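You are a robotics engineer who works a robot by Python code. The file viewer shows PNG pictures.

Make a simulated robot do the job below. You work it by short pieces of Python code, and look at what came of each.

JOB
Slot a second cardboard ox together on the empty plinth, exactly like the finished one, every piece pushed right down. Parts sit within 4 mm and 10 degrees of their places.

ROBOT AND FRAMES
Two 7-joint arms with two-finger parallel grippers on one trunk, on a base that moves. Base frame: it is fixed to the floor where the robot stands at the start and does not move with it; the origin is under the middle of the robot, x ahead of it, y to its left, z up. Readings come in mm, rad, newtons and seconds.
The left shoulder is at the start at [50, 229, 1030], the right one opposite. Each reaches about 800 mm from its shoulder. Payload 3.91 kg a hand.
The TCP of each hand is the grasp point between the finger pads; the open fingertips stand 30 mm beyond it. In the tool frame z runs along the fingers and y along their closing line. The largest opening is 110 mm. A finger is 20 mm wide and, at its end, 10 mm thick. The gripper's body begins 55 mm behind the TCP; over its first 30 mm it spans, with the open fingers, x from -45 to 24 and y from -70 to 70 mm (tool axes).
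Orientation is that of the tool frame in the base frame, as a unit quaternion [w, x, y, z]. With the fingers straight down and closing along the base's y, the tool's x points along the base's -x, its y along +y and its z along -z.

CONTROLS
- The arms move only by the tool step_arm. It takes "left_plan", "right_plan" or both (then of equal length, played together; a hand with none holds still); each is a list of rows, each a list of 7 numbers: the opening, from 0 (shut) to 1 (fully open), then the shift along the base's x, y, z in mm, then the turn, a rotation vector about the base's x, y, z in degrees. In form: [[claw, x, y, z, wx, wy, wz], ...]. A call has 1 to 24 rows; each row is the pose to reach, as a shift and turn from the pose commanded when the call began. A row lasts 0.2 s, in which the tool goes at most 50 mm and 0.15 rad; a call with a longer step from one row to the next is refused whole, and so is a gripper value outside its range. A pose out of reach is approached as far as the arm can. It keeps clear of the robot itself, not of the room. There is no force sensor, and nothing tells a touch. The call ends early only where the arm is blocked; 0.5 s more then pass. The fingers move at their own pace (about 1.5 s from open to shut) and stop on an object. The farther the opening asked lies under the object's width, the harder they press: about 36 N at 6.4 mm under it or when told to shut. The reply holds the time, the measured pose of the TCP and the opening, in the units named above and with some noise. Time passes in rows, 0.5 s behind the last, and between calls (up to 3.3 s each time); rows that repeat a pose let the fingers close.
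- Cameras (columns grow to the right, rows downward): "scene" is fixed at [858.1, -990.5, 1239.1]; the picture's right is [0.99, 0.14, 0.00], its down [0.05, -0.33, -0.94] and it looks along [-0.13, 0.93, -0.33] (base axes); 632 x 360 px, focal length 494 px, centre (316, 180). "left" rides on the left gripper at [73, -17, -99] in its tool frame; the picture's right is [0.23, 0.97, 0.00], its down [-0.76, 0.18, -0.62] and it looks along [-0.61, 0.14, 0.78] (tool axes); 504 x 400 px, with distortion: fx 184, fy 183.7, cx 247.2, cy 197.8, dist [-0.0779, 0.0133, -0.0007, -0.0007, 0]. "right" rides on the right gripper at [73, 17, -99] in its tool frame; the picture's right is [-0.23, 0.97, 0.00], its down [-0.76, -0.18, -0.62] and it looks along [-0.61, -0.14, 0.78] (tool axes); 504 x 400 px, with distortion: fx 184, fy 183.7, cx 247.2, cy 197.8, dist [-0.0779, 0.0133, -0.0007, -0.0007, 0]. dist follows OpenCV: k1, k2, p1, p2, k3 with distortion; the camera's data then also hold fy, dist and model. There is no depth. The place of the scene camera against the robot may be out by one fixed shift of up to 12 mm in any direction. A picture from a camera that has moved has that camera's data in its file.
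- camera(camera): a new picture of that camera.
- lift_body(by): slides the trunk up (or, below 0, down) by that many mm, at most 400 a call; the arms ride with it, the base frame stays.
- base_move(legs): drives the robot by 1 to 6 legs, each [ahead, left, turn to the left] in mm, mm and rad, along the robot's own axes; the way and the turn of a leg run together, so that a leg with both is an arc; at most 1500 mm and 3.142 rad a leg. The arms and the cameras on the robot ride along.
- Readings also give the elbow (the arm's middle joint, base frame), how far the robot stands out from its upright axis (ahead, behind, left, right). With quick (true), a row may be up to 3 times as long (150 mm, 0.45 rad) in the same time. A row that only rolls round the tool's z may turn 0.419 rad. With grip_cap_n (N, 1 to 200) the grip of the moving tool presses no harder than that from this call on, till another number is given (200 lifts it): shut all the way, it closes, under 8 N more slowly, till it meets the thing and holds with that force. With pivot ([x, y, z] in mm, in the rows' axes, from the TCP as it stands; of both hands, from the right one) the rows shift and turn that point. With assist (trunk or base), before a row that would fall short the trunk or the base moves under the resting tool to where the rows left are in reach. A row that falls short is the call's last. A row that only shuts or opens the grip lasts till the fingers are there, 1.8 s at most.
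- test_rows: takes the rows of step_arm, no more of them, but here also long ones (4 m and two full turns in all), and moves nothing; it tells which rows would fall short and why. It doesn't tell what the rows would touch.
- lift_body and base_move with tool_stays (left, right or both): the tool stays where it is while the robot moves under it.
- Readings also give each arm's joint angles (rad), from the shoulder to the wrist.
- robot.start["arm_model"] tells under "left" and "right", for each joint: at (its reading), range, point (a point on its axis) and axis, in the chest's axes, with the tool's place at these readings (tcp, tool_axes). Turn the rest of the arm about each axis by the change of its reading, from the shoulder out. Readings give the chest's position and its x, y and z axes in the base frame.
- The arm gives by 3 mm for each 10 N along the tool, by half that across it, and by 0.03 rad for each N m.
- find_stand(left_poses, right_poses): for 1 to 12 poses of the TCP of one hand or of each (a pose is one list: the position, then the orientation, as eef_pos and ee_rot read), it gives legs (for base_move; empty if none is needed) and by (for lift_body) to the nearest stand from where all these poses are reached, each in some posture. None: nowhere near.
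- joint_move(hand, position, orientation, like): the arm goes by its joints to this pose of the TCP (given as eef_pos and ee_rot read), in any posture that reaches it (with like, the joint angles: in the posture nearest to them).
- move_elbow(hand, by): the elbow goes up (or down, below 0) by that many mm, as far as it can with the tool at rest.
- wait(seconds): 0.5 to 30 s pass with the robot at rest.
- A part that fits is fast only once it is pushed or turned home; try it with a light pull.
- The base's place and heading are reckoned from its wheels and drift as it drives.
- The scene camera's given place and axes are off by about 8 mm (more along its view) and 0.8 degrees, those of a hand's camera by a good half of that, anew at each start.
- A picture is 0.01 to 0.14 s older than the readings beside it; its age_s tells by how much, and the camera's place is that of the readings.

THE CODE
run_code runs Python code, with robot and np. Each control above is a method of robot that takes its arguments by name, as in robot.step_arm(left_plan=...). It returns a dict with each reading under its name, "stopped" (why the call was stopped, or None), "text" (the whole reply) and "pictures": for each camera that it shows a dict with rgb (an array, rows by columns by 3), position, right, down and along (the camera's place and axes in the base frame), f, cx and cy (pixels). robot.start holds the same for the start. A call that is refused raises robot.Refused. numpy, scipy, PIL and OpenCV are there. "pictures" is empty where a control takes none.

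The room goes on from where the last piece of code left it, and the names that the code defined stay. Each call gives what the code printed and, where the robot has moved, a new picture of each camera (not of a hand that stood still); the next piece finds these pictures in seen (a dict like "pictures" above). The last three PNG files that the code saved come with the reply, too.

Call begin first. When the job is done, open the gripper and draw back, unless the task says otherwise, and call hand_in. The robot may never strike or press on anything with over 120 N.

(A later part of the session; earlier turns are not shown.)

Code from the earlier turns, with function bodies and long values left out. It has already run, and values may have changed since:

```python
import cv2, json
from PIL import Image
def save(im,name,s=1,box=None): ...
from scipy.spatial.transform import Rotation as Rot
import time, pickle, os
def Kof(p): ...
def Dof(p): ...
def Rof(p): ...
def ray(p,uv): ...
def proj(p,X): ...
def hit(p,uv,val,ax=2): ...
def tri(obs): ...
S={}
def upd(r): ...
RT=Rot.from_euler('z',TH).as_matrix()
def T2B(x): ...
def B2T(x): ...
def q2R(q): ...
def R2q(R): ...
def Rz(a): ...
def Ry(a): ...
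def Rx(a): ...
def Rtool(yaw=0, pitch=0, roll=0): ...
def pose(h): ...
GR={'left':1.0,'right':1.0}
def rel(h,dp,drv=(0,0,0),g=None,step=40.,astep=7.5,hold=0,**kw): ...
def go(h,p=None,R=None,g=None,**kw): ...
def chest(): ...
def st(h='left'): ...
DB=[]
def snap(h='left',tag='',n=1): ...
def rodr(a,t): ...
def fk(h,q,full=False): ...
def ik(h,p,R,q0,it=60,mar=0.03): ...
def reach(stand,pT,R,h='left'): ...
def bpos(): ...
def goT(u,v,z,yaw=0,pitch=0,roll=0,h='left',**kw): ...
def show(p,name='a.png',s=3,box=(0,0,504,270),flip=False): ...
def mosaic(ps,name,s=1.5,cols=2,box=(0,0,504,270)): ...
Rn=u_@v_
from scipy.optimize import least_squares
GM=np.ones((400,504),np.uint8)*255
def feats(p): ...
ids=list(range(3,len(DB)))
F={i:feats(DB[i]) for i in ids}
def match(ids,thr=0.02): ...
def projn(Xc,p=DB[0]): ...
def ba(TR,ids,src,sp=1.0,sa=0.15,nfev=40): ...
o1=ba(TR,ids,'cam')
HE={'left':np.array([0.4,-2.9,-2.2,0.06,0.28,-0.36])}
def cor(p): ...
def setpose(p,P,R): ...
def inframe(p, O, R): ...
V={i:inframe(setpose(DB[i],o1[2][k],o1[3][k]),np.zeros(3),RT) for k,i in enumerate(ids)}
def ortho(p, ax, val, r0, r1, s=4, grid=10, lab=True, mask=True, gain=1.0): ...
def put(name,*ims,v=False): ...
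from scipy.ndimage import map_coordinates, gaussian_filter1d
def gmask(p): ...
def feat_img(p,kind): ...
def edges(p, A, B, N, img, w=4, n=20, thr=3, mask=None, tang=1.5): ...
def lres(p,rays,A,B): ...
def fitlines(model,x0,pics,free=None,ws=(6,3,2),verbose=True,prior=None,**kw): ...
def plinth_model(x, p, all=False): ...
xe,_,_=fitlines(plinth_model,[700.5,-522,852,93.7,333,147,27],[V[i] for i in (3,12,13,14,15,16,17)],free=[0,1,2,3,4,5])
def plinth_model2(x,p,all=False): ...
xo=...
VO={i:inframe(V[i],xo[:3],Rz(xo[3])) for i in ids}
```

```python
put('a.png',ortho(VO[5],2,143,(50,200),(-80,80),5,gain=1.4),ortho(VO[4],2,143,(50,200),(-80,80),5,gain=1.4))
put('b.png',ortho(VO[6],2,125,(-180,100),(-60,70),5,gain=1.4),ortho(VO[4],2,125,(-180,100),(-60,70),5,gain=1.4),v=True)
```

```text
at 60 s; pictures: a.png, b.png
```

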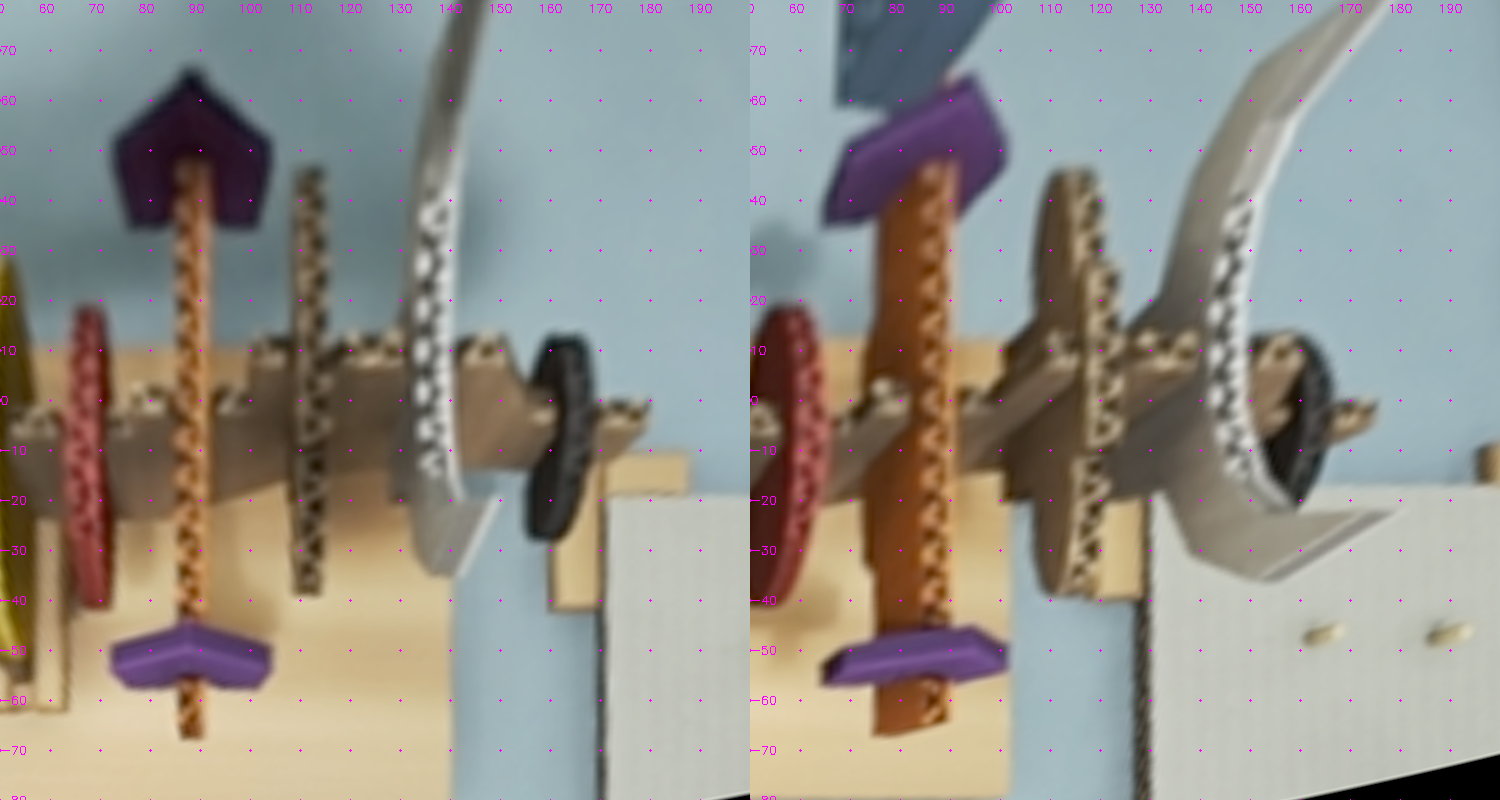

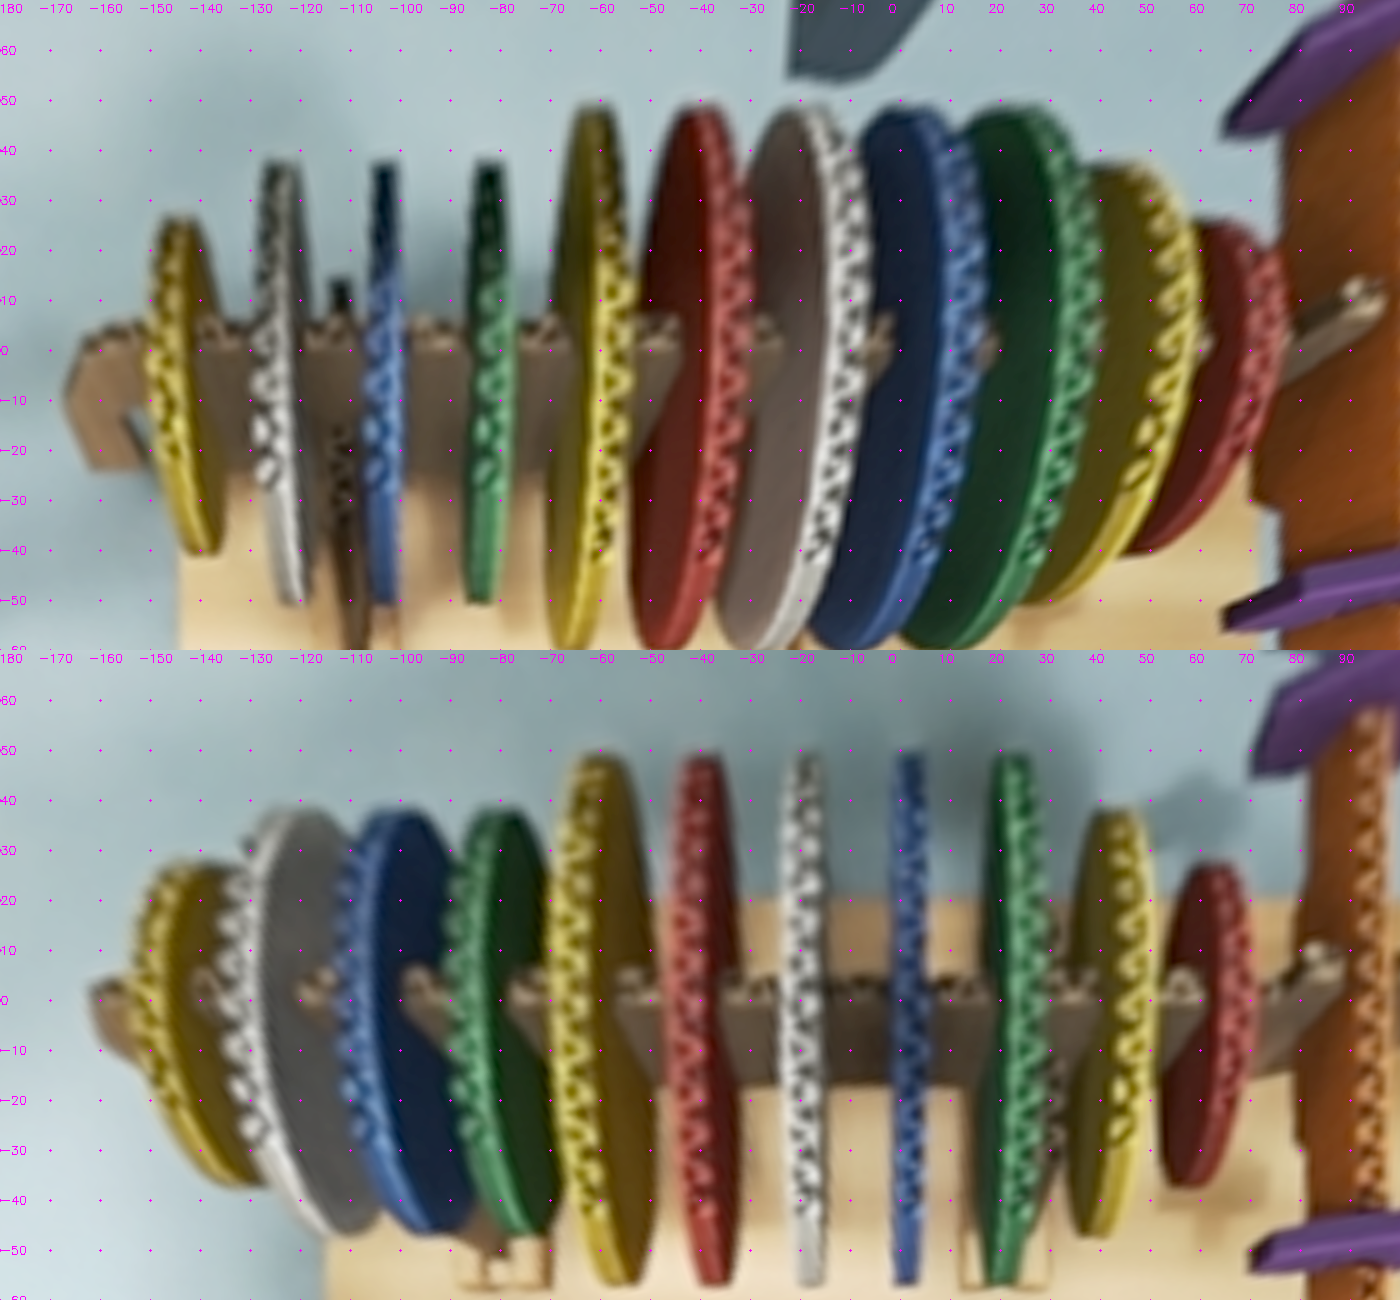

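```python
goT(850,-520,1150,0,10); 
r=upd(robot.base_move(legs=[[-330,8,0]])); print(bpos()); st()
n0=len(DB); out=[]
for v in [(850,-100,1080,0,20,0),(790,-60,1010,-8,45,0),(790,80,1010,-8,45,0),(790,200,1020,-8,45,0),(900,180,1050,-8,20,0),(920,40,1050,-8,20,0),(980,-80,1050,-8,20,0),(1010,130,1050,-8,20,0)]:
    r=goT(*v); st(); out.append(snap(n=4,tag='rack'))
mosaic(out,'a.png')
```

```text
go miss left [ 3.1   2.32 -0.2 ] 0.4
[301.75 117.29 -90.47]
left T [ 860.54 -198.85 1150.1 ] rpy [-0.04 -9.97 -0.03] w 110.1 q [1.957, 1.719, -1.641, 1.826, -1.73, 1.902, -1.51] elb [ 841.86   85.7  1243.5 ]
left T [ 850.62 -102.76 1079.5 ] rpy [ -0.01 -19.89  -0.28] w 110.1 q [1.763, 2.091, -1.665, 2.234, -1.95, 1.728, -1.468] elb [ 811.82  197.08 1225.6 ]
go miss left [27.8  -8.84 27.8 ] 10.7
left T [ 813.83  -76.83 1037.8 ] rpy [ -4.2  -34.86  -0.47] w 110.1 q [1.674, 2.147, -1.951, 2.506, -2.423, 1.639, -1.236] elb [ 804.16  214.3  1235.6 ]
go miss left [  70.81 -138.9    27.2 ] 10.7
left T [ 815.53  -73.8  1037.2 ] rpy [ -4.2  -34.86  -0.47] w 110.1 q [1.667, 2.162, -1.95, 2.51, -2.426, 1.628, -1.243] elb [ 798.95  218.05 1234.5 ]
go miss left [ 106.68 -249.59   16.8 ] 10.8
left T [ 816.26  -70.16 1036.8 ] rpy [ -4.11 -34.86  -0.38] w 110.1 q [1.662, 2.171, -1.951, 2.512, -2.431, 1.621, -1.244] elb [ 797.25  219.64 1236.8 ]
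go miss left [  -1.42 -256.76  -13.8 ] 14.9
left T [ 821.05  -64.33 1036.2 ] rpy [ -4.58 -34.45   0.29] w 110.1 q [1.649, 2.204, -1.936, 2.506, -2.421, 1.602, -1.281] elb [ 793.64  232.74 1240.8 ]
go miss left [-1.1   2.75 -2.6 ] 0.4
left T [ 919.78   42.95 1047.4 ] rpy [ -8.37 -19.97  -0.11] w 110.1 q [1.33, 2.56, -1.674, 2.143, -1.854, 1.087, -2.019] elb [ 720.36  303.71 1317.3 ]
go miss left [ 1.24 -2.    2.9 ] 0.4
left T [ 980.58  -82.28 1052.9 ] rpy [ -7.8  -19.64  -0.06] w 110.1 q [1.285, 2.114, -1.531, 1.803, -1.805, 1.204, -1.92] elb [ 804.88  200.02 1298.7 ]
left T [1011.95  128.5  1049.  ] rpy [ -7.91 -19.88  -0.07] w 110.1 q [1.208, 2.56, -1.758, 1.74, -1.543, 0.859, -2.482] elb [ 720.05  299.4  1347.2 ]
at 77 s; pictures: scene, right, left, a.png
```

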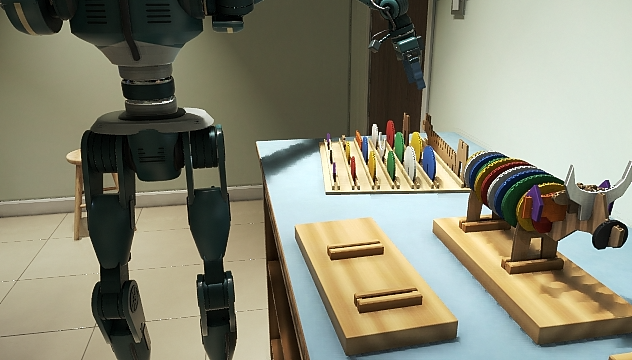

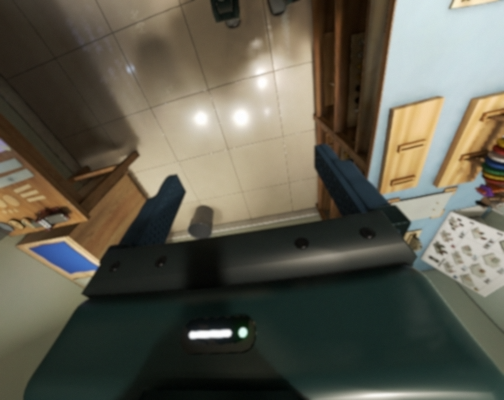

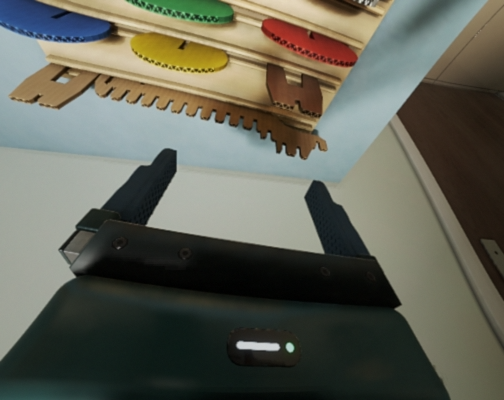

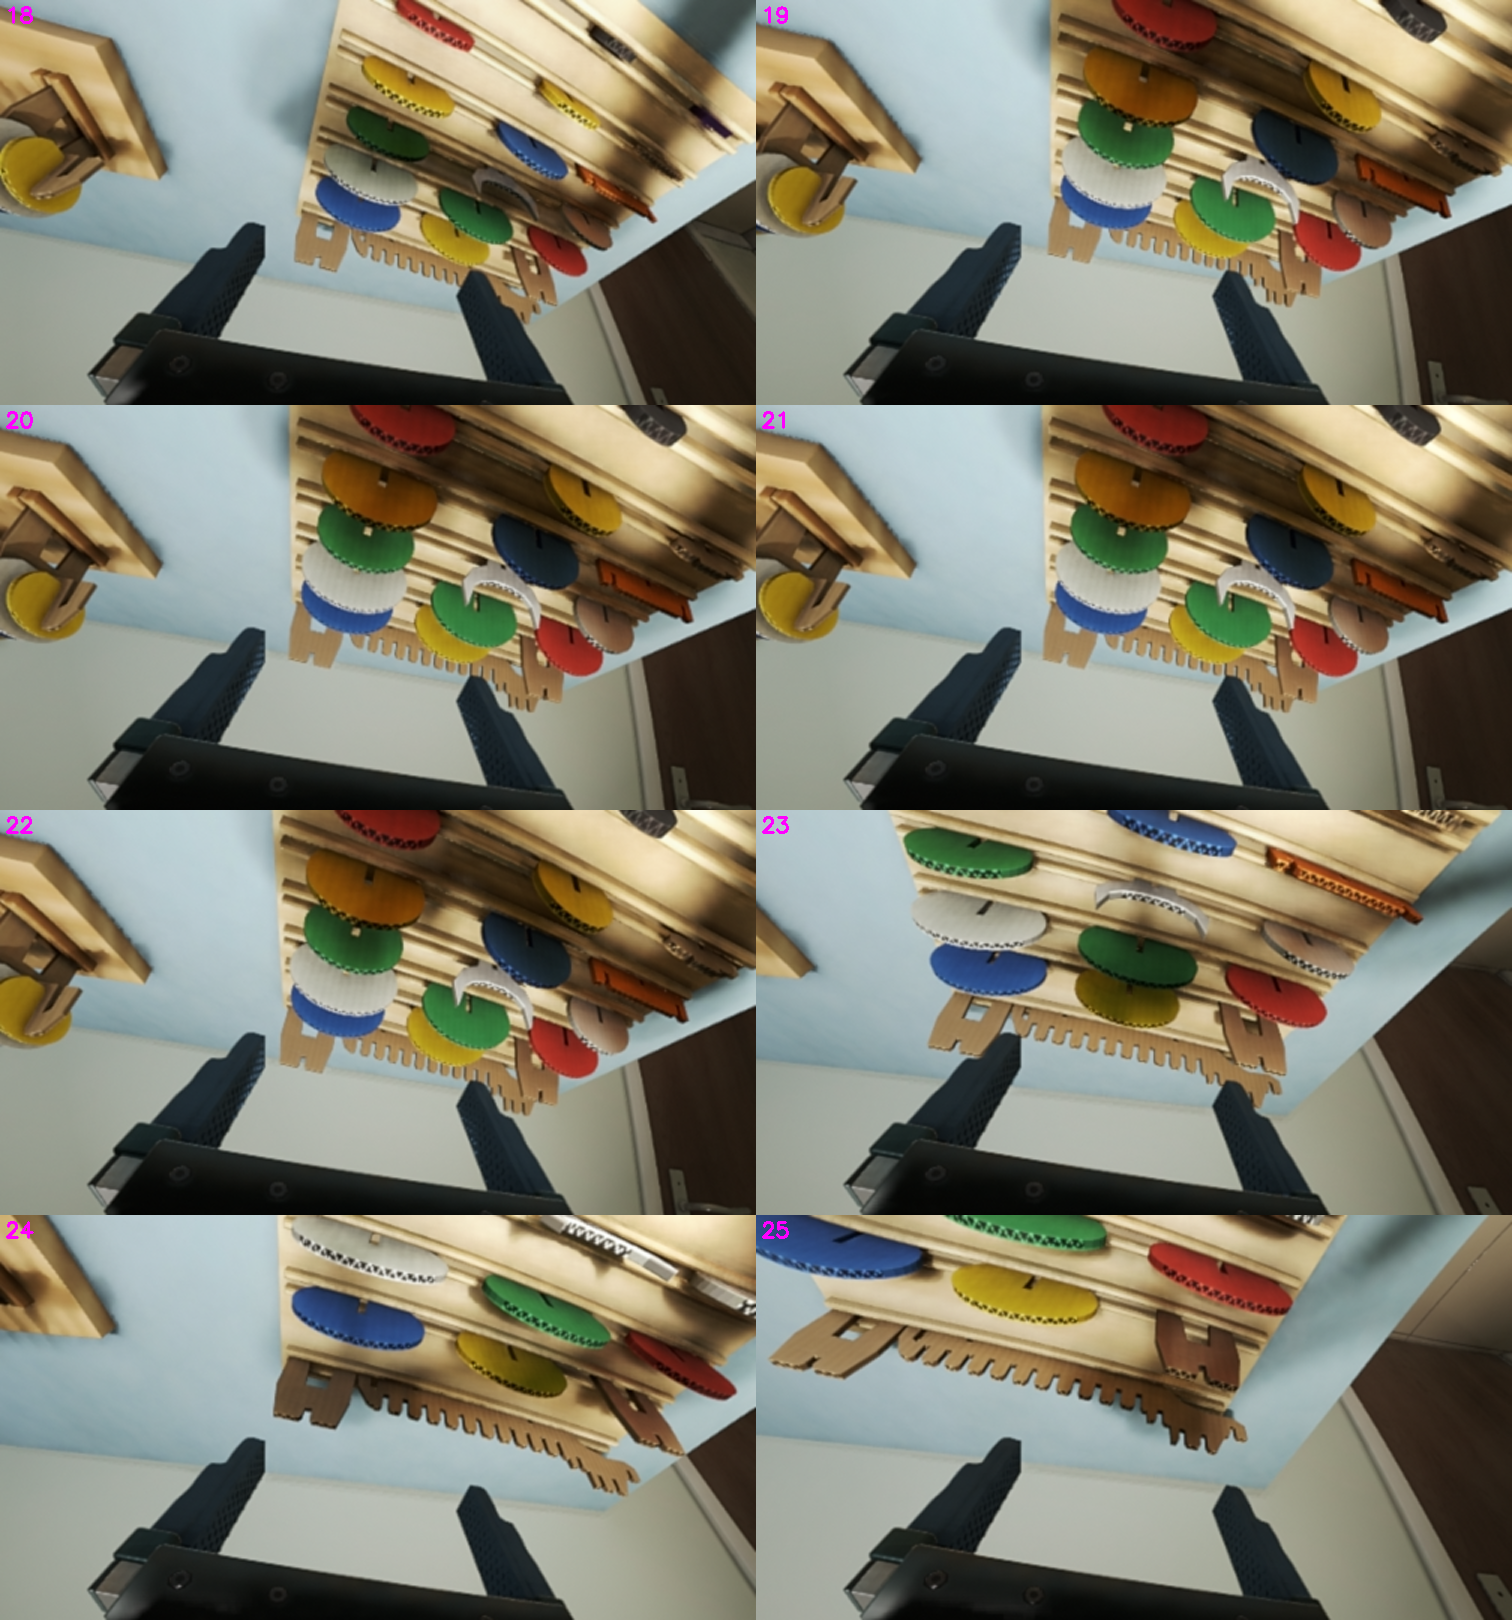

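```python
def rows_to(h,p,R,n=8):
    p0,R0=pose(h);dp=p-p0;drv=Rot.from_matrix(R@R0.T).as_rotvec(degrees=True)
    return [[GR[h]]+list(map(float,dp*(i+1)/n))+list(map(float,drv*(i+1)/n)) for i in range(n)]
t0=time.time()
r=robot.test_rows(left_plan=rows_to('left',T2B([1000,60,1050]),Rtool(82,0))); print(r,time.time()-t0)
r=robot.test_rows(left_plan=rows_to('left',T2B([1300,60,1050]),Rtool(82,0))); print(r)
VR={i:inframe(cor(DB[i]),np.zeros(3),RT) for i in range(n0,len(DB))}
put('a.png',*[ortho(VR[i],2,828,(700,1140),(-240,320),1.15,grid=20) for i in (18,23,25)])
```

```text
{'stopped': None, 'text': 'every row is in reach', 'every row is in reach': '', 'pictures': {}} 0.16025662422180176
{'stopped': None, 'text': 'left hand would fall short: row 5, 6, 7, 8 (row 5: the arm is stretched; short by 19.0 mm and 0.105 rad; no clear posture reaches the last pose from here; it does with the base 0.0 mm ahead and 200.0 to the left; with assist the robot looks for a place from which the rows are in reach)', 'left hand would fall short': 'row 5, 6, 7, 8 (row 5: the arm is stretched; short by 19.0 mm and 0.105 rad; no clear posture reaches the last pose from here; it does with the base 0.0 mm ahead and 200.0 to the left; with assist the robot looks for a place from which the rows are in reach)', 'pictures': {}}
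at 77 s; pictures: scene, a.png
```

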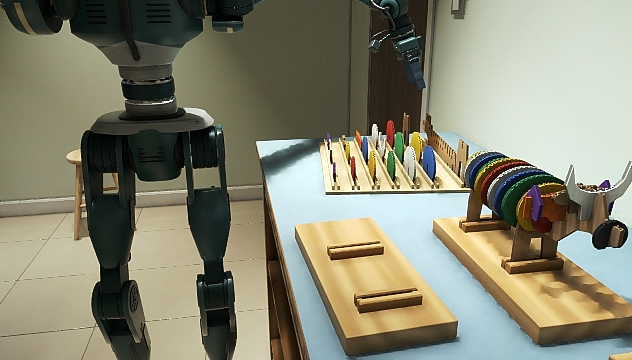

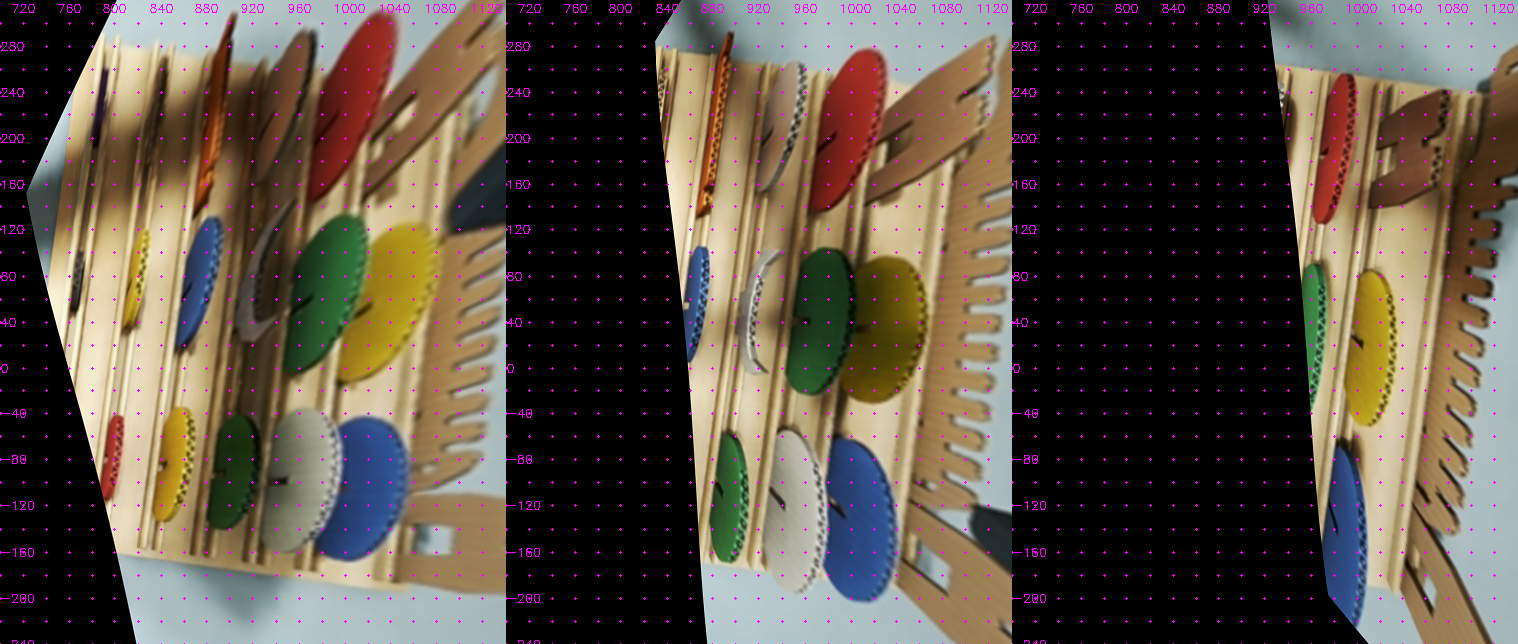

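```python
class Miss(Exception): pass
def go(h,p=None,R=None,g=None,test=True,**kw):
    p0,R0=pose(h)
    if p is None:p=p0
    if R is None:R=R0
    if test:
        t=robot.test_rows(**{h+'_plan':rows_to(h,np.array(p),R)})
        if 'every row' not in t['text']: raise Miss(t['text'])
    r=rel(h,np.array(p)-p0,Rot.from_matrix(R@R0.T).as_rotvec(degrees=True),g,**kw)
    p1,R1=pose(h)
    e=np.linalg.norm(p1-p); ea=np.degrees(Rot.from_matrix(R@R1.T).magnitude())
    if e>4.5 or ea>1.5: print('go miss',h,p1-p,round(ea,1))
    if r.get('stopped') or e>15: raise Miss('stopped or missed')
    return r
out=[]
for v in [(1000,60,1050,40,5,0),(1000,60,1030,83,0,0),(960,-80,1080,83,5,0),(850,-80,1080,83,5,0),(840,60,1050,83,0,0),(880,0,1060,130,10,0),(900,0,1060,173,20,0),(860,120,1030,173,30,0)]:
    try:
        r=goT(*v); st(); out.append(snap(n=4,tag='rack'))
    except Miss as e: print(v,e)
mosaic(out,'a.png')
```

```text
left T [ 998.24   60.77 1051.4 ] rpy [39.93 -4.94  0.43] w 110.1 q [1.042, 2.302, -1.609, 1.585, -1.293, 1.143, -1.632] elb [ 777.4   229.82 1357.2 ]
left T [1000.64   59.07 1029.4 ] rpy [83.44  0.1  -0.23] w 110.1 q [1.038, 2.262, -1.679, 1.515, -1.166, 1.087, -0.976] elb [ 783.32  220.7  1353.5 ]
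left T [ 960.93  -79.09 1080.3 ] rpy [83.12 -5.24  0.32] w 110.1 q [0.81, 2.066, -1.197, 1.581, -1.271, 1.342, -0.574] elb [ 812.07  154.2  1355.2 ]
left T [ 846.67  -81.79 1081.3 ] rpy [82.58 -5.09 -0.37] w 110.1 q [0.812, 2.192, -1.161, 2.042, -1.319, 1.265, -0.227] elb [ 795.7   174.39 1375.9 ]
(840, 60, 1050, 83, 0, 0) left hand would fall short: row 8 (row 8: joint 2 at its end (1 is at the shoulder); short by 15.0 mm and 0.017 rad; another posture of the arm reaches the last pose; with assist the robot looks for a place from which the rows are in reach)
left T [ 882.68    0.37 1059.1 ] rpy [130.39  -9.83  -0.16] w 110.1 q [0.789, 2.318, -1.403, 1.925, -1.148, 1.175, 0.232] elb [ 773.37  200.88 1399.3 ]
left T [ 898.72    0.32 1059.1 ] rpy [173.52 -20.    -0.21] w 110.1 q [0.75, 2.244, -1.459, 1.674, -0.824, 1.269, 0.67] elb [ 787.93  182.63 1389.1 ]
left T [ 860.27  121.93 1030.3 ] rpy [172.65 -30.05   0.34] w 110.1 q [0.869, 2.379, -1.827, 1.707, -0.778, 1.299, 0.361] elb [ 761.78  227.21 1391.1 ]
at 91 s; pictures: scene, left, a.png
```

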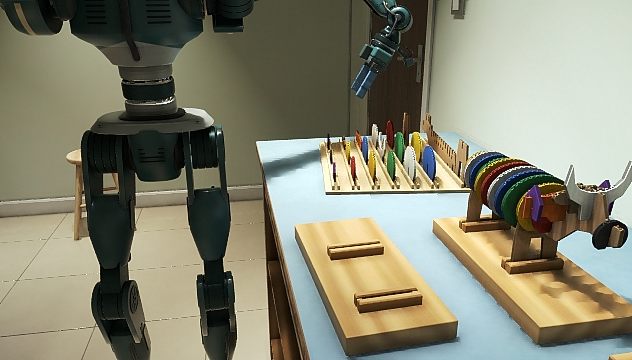

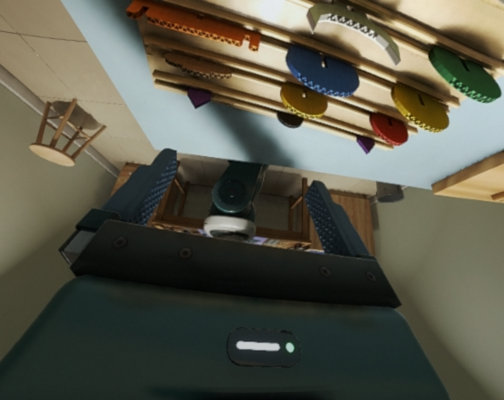

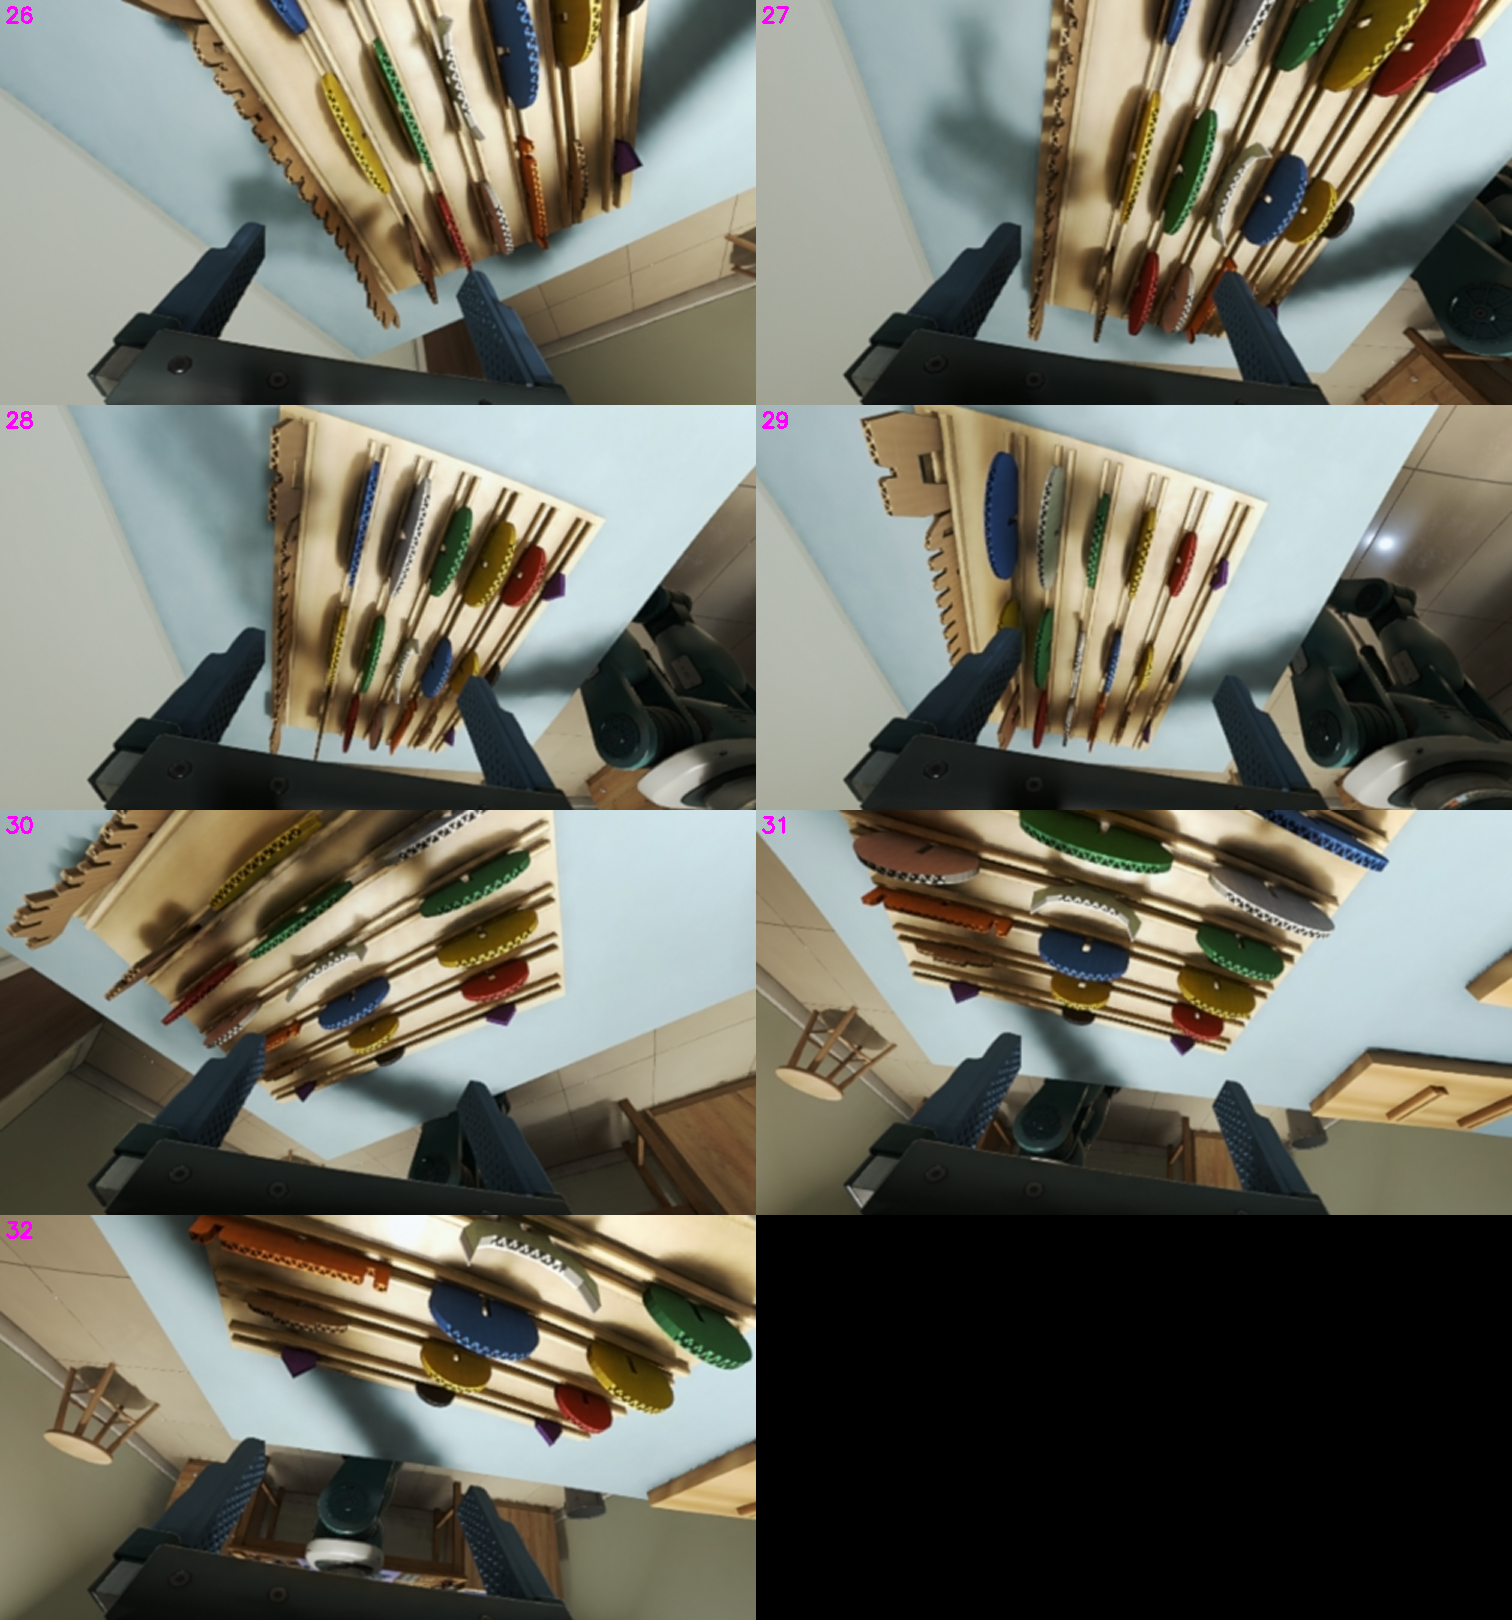

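```python
ids2=list(range(n0,len(DB)))
for i in ids2: F[i]=feats(DB[i])
TR2=match(ids2); print(len(TR2),np.bincount([i for t in TR2 if len(t[1])>2 for i,_ in t[1]]))
o3=ba(TR2,ids2,'cam',sp=0.7,sa=0.1)
VR={i:inframe(cor(DB[i]),np.zeros(3),RT) for i in ids2}
c=np.array([hit(VR[28],(403,76),826),hit(VR[31],((1226-756)/1.5,(1053-810)/1.5),826),hit(VR[31],((914-756)/1.5,(977-810)/1.5),826),hit(VR[24],((1/1.5)*280,(1340-1215)/1.5),826)]);print(c)
xr,_,_=fitlines(plinth_model,[920,45,826,83,445,336,6],[VR[i] for i in ids2],free=[0,1,2,3,4,5],ws=(8,4,2))
VK={i:inframe(VR[i],xr[:3],Rz(xr[3])) for i in ids2}
put('a.png',ortho(VK[28],2,8,(-240,240),(-190,190),1.6,grid=20),ortho(VK[30],2,8,(-240,240),(-190,190),1.6,grid=20))
```

```text
429 [ 0  0  0  0  0  0  0  0  0  0  0  0  0  0  0  0  0  0 31 28 26 26 26  7  6  0  5 19 11  4 16 24  7]
cam cost 467.48937688286117 med err 0.21816668222790797 he [-0.55 -0.56 -5.84 -0.1   0.22 -0.25] sd [0.59 1.51 1.28 0.12 0.14 0.11]
[[ 713.09 -148.77  826.  ]
 [ 715.83 -152.55  826.  ]
 [ 778.33  285.08  826.  ]
 [1022.84 -192.48  826.  ]]
n 1099 med 0.23 x [914.56  45.3  825.79  82.08 440.7  350.83   6.  ]
at 91 s; pictures: a.png
```

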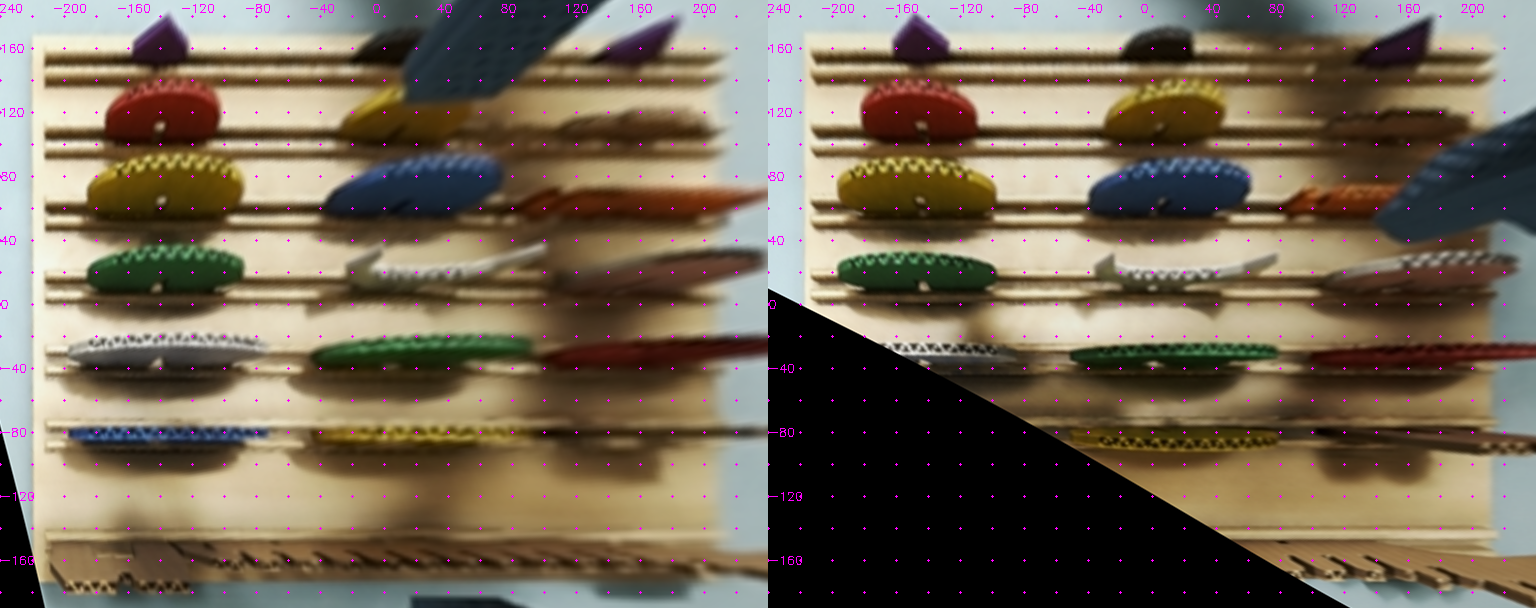

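```python
goT(900,0,1100,130,10); goT(950,-150,1150,60,0); goT(1020,-200,1150,0,0); st()
def grip(g,h='left',**kw):
    GR[h]=float(g)
    r=upd(robot.step_arm(**{h+'_plan':[[float(g),0,0,0,0,0,0]]},**kw)); return S[h+'_gripper_width']
FG=[]
for g in (1,0.6,0.3,0.12,0.055,0):
    grip(g); FG.append(snap(n=6,tag='fing')); print(FG[-1]['w'])
def toolcam(h='left'):
    he=HE[h]; R=Rot.from_rotvec([-0.07,0.03,0.12],degrees=True).as_matrix()@Rn
    return setpose(DB[0],np.array([73.5,-17.5,-98.2])+R@he[:3],R@Rot.from_rotvec(he[3:],degrees=True).as_matrix())
TC=toolcam(); print(TC['position'])
ims=[]
for p in FG:
    s=5;b=(150,130,350,250)
    im=cv2.resize(p['rgb'][b[1]:b[3],b[0]:b[2]],None,fx=s*.75,fy=s*.75,interpolation=cv2.INTER_CUBIC);s*=.75
    im=(255*(im/255.)**(1/1.5)).astype(np.uint8)
    for sy in(-1,1):
        for X in [(10,sy*p['w']/2,30),(-10,sy*p['w']/2,30),(10,sy*(p['w']/2+10),30),(10,sy*p['w']/2,0)]:
            u=(proj(TC,X)-b[:2]+.5)*s; cv2.circle(im,(int(u[0]),int(u[1])),2,(255,0,0),-1)
    ims.append(im)
put('a.png',np.hstack(ims[:2]),np.hstack(ims[2:4]),np.hstack(ims[4:]),v=True)
```

```text
left T [1021.35 -200.21 1148.8 ] rpy [-0.23 -0.11 -0.02] w 110.1 q [0.845, 1.482, -0.403, 0.946, -1.894, 1.887, -2.192] elb [ 840.34   23.66 1252.7 ]
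110.1
66.2
33.1
13.3
6.6
0.1
[ 77.13 -17.94 -98.11]
at 105 s; pictures: scene, left, a.png
```

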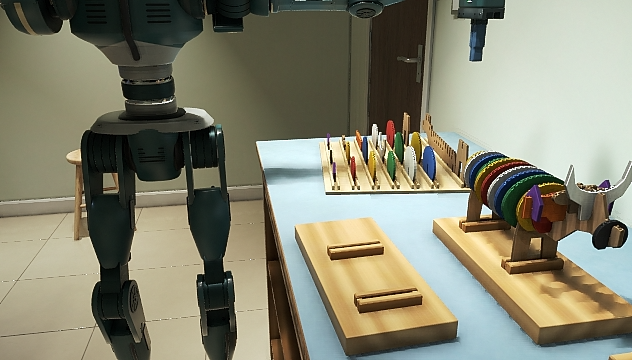

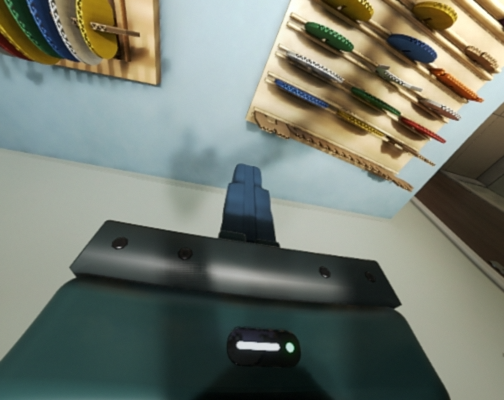

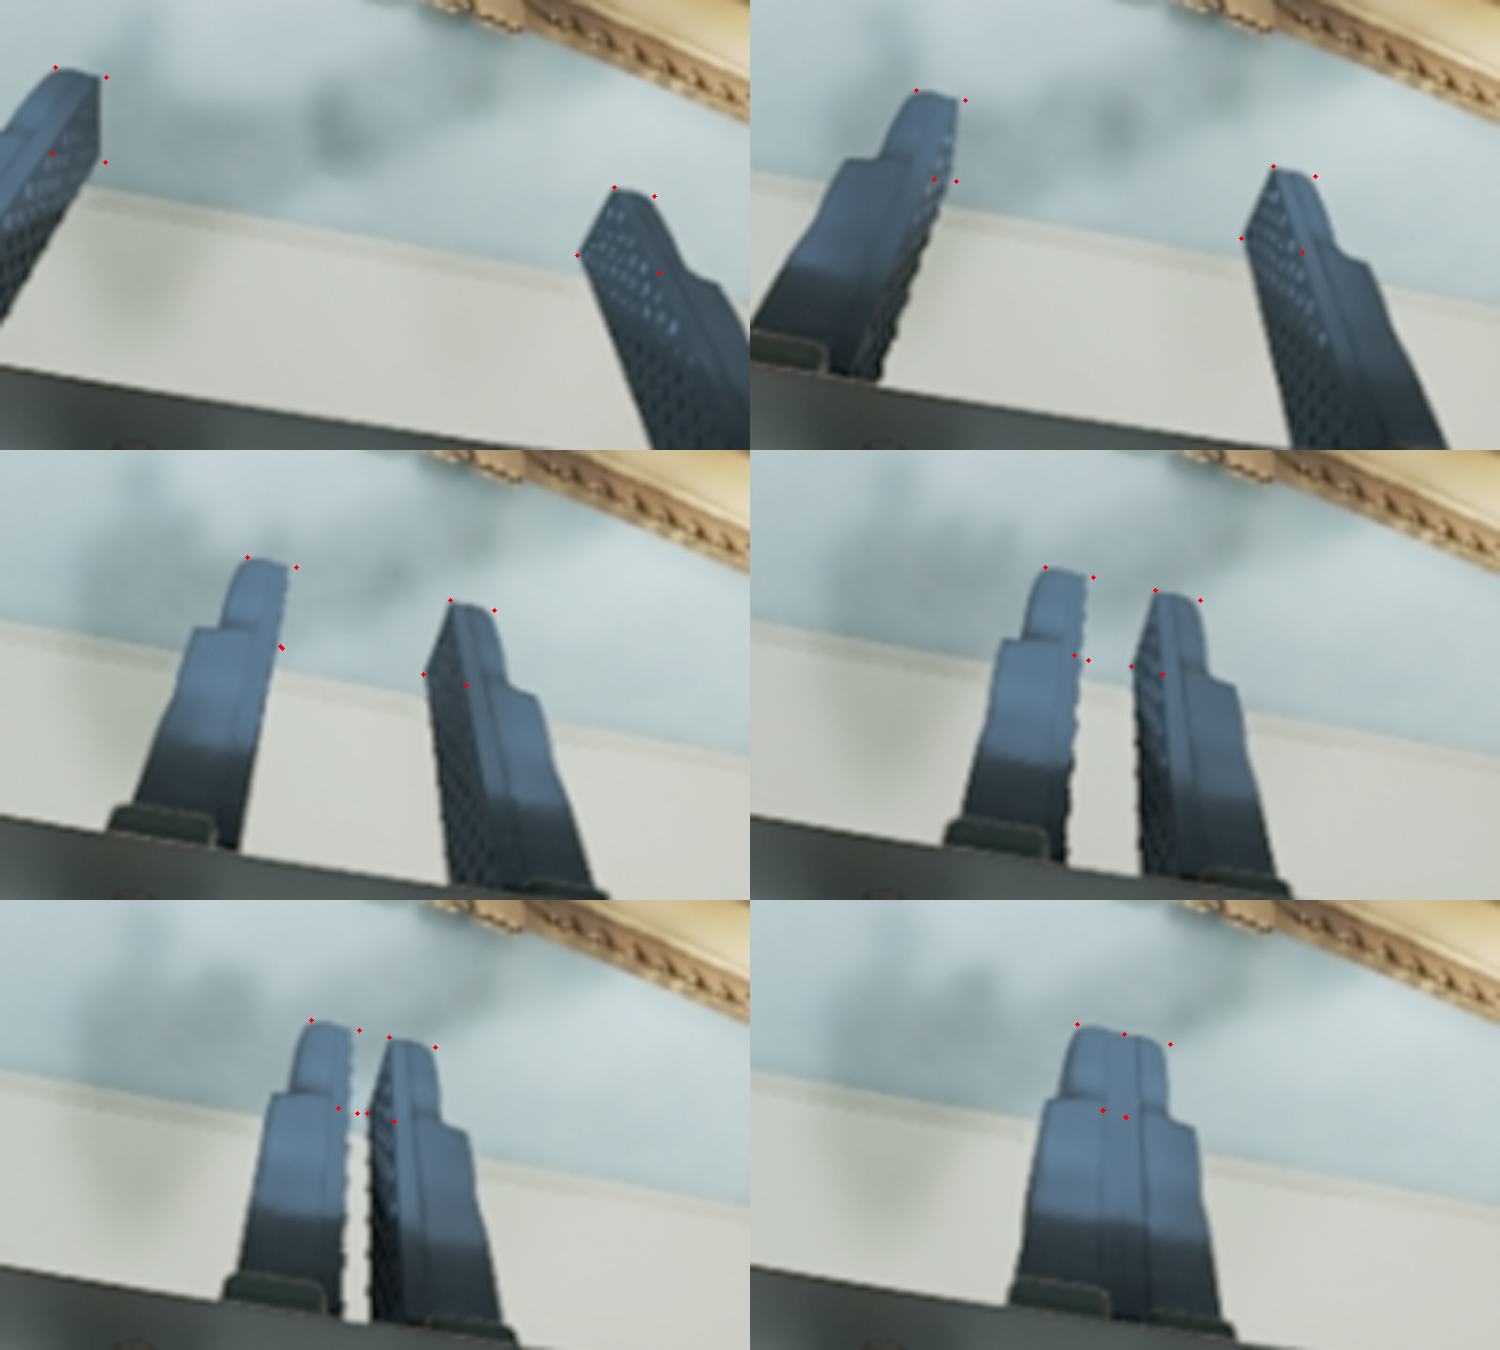

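```python
grip(1)
# shift the camera 0.6 mm along tool y to agree with the fingers
HE['left'][:3]+=Rn.T@np.array([0,0.6,0]); TC=toolcam(); print(TC['position'])
out=[]
for v in [(1010,-110,1060,-8,45,0),(1010,-10,1060,-8,45,0),(1030,100,1060,-8,45,0),(1030,160,1060,-8,45,0)]:
    try:
        r=goT(*v); st(); out.append(snap(n=6,tag='rack'))
    except Miss as e: print(v,e)
for p in out: VK[p['id']]=inframe(inframe(cor(p),np.zeros(3),RT),xr[:3],Rz(xr[3]))
print([ (p['id'],VK[p['id']]['position']) for p in out])
put('a.png',ortho(VK[out[0]['id']],1,-147,(-230,20),(-5,125),6,gain=1.2),ortho(VK[out[-1]['id']],1,-147,(-10,240),(-5,125),6,gain=1.2),v=True)
```

```text
[ 77.13 -17.34 -98.11]
left T [1009.11 -108.11 1061.4 ] rpy [ -8.12 -44.7    0.2 ] w 110.1 q [0.6, 2.112, -1.271, 1.916, -2.295, 0.887, -1.251] elb [ 805.89  140.01 1379.3 ]
left T [1010.43  -11.28 1061.5 ] rpy [ -7.72 -44.71  -0.46] w 110.1 q [0.703, 2.323, -1.574, 2.025, -2.478, 0.67, -1.154] elb [ 771.13  191.52 1410.5 ]
left T [1029.89   99.73 1056.3 ] rpy [ -7.75 -45.08  -0.36] w 110.1 q [0.836, 2.489, -1.868, 1.948, -2.681, 0.408, -1.15] elb [ 735.28  240.23 1412.5 ]
(1030, 160, 1060, -8, 45, 0) left hand would fall short: row 8 (row 8: joint 2, 5 at its end (1 is at the shoulder); short by 6.0 mm and 0.0 rad; another posture of the arm reaches the last pose; with assist the robot looks for a place from which the rows are in reach)
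[(39, array([-156.83,    8.91,  250.99])), (40, array([-60.36,  21.89, 250.95])), (41, array([ 52.22,  17.95, 245.17]))]
at 112 s; pictures: scene, left, a.png
```

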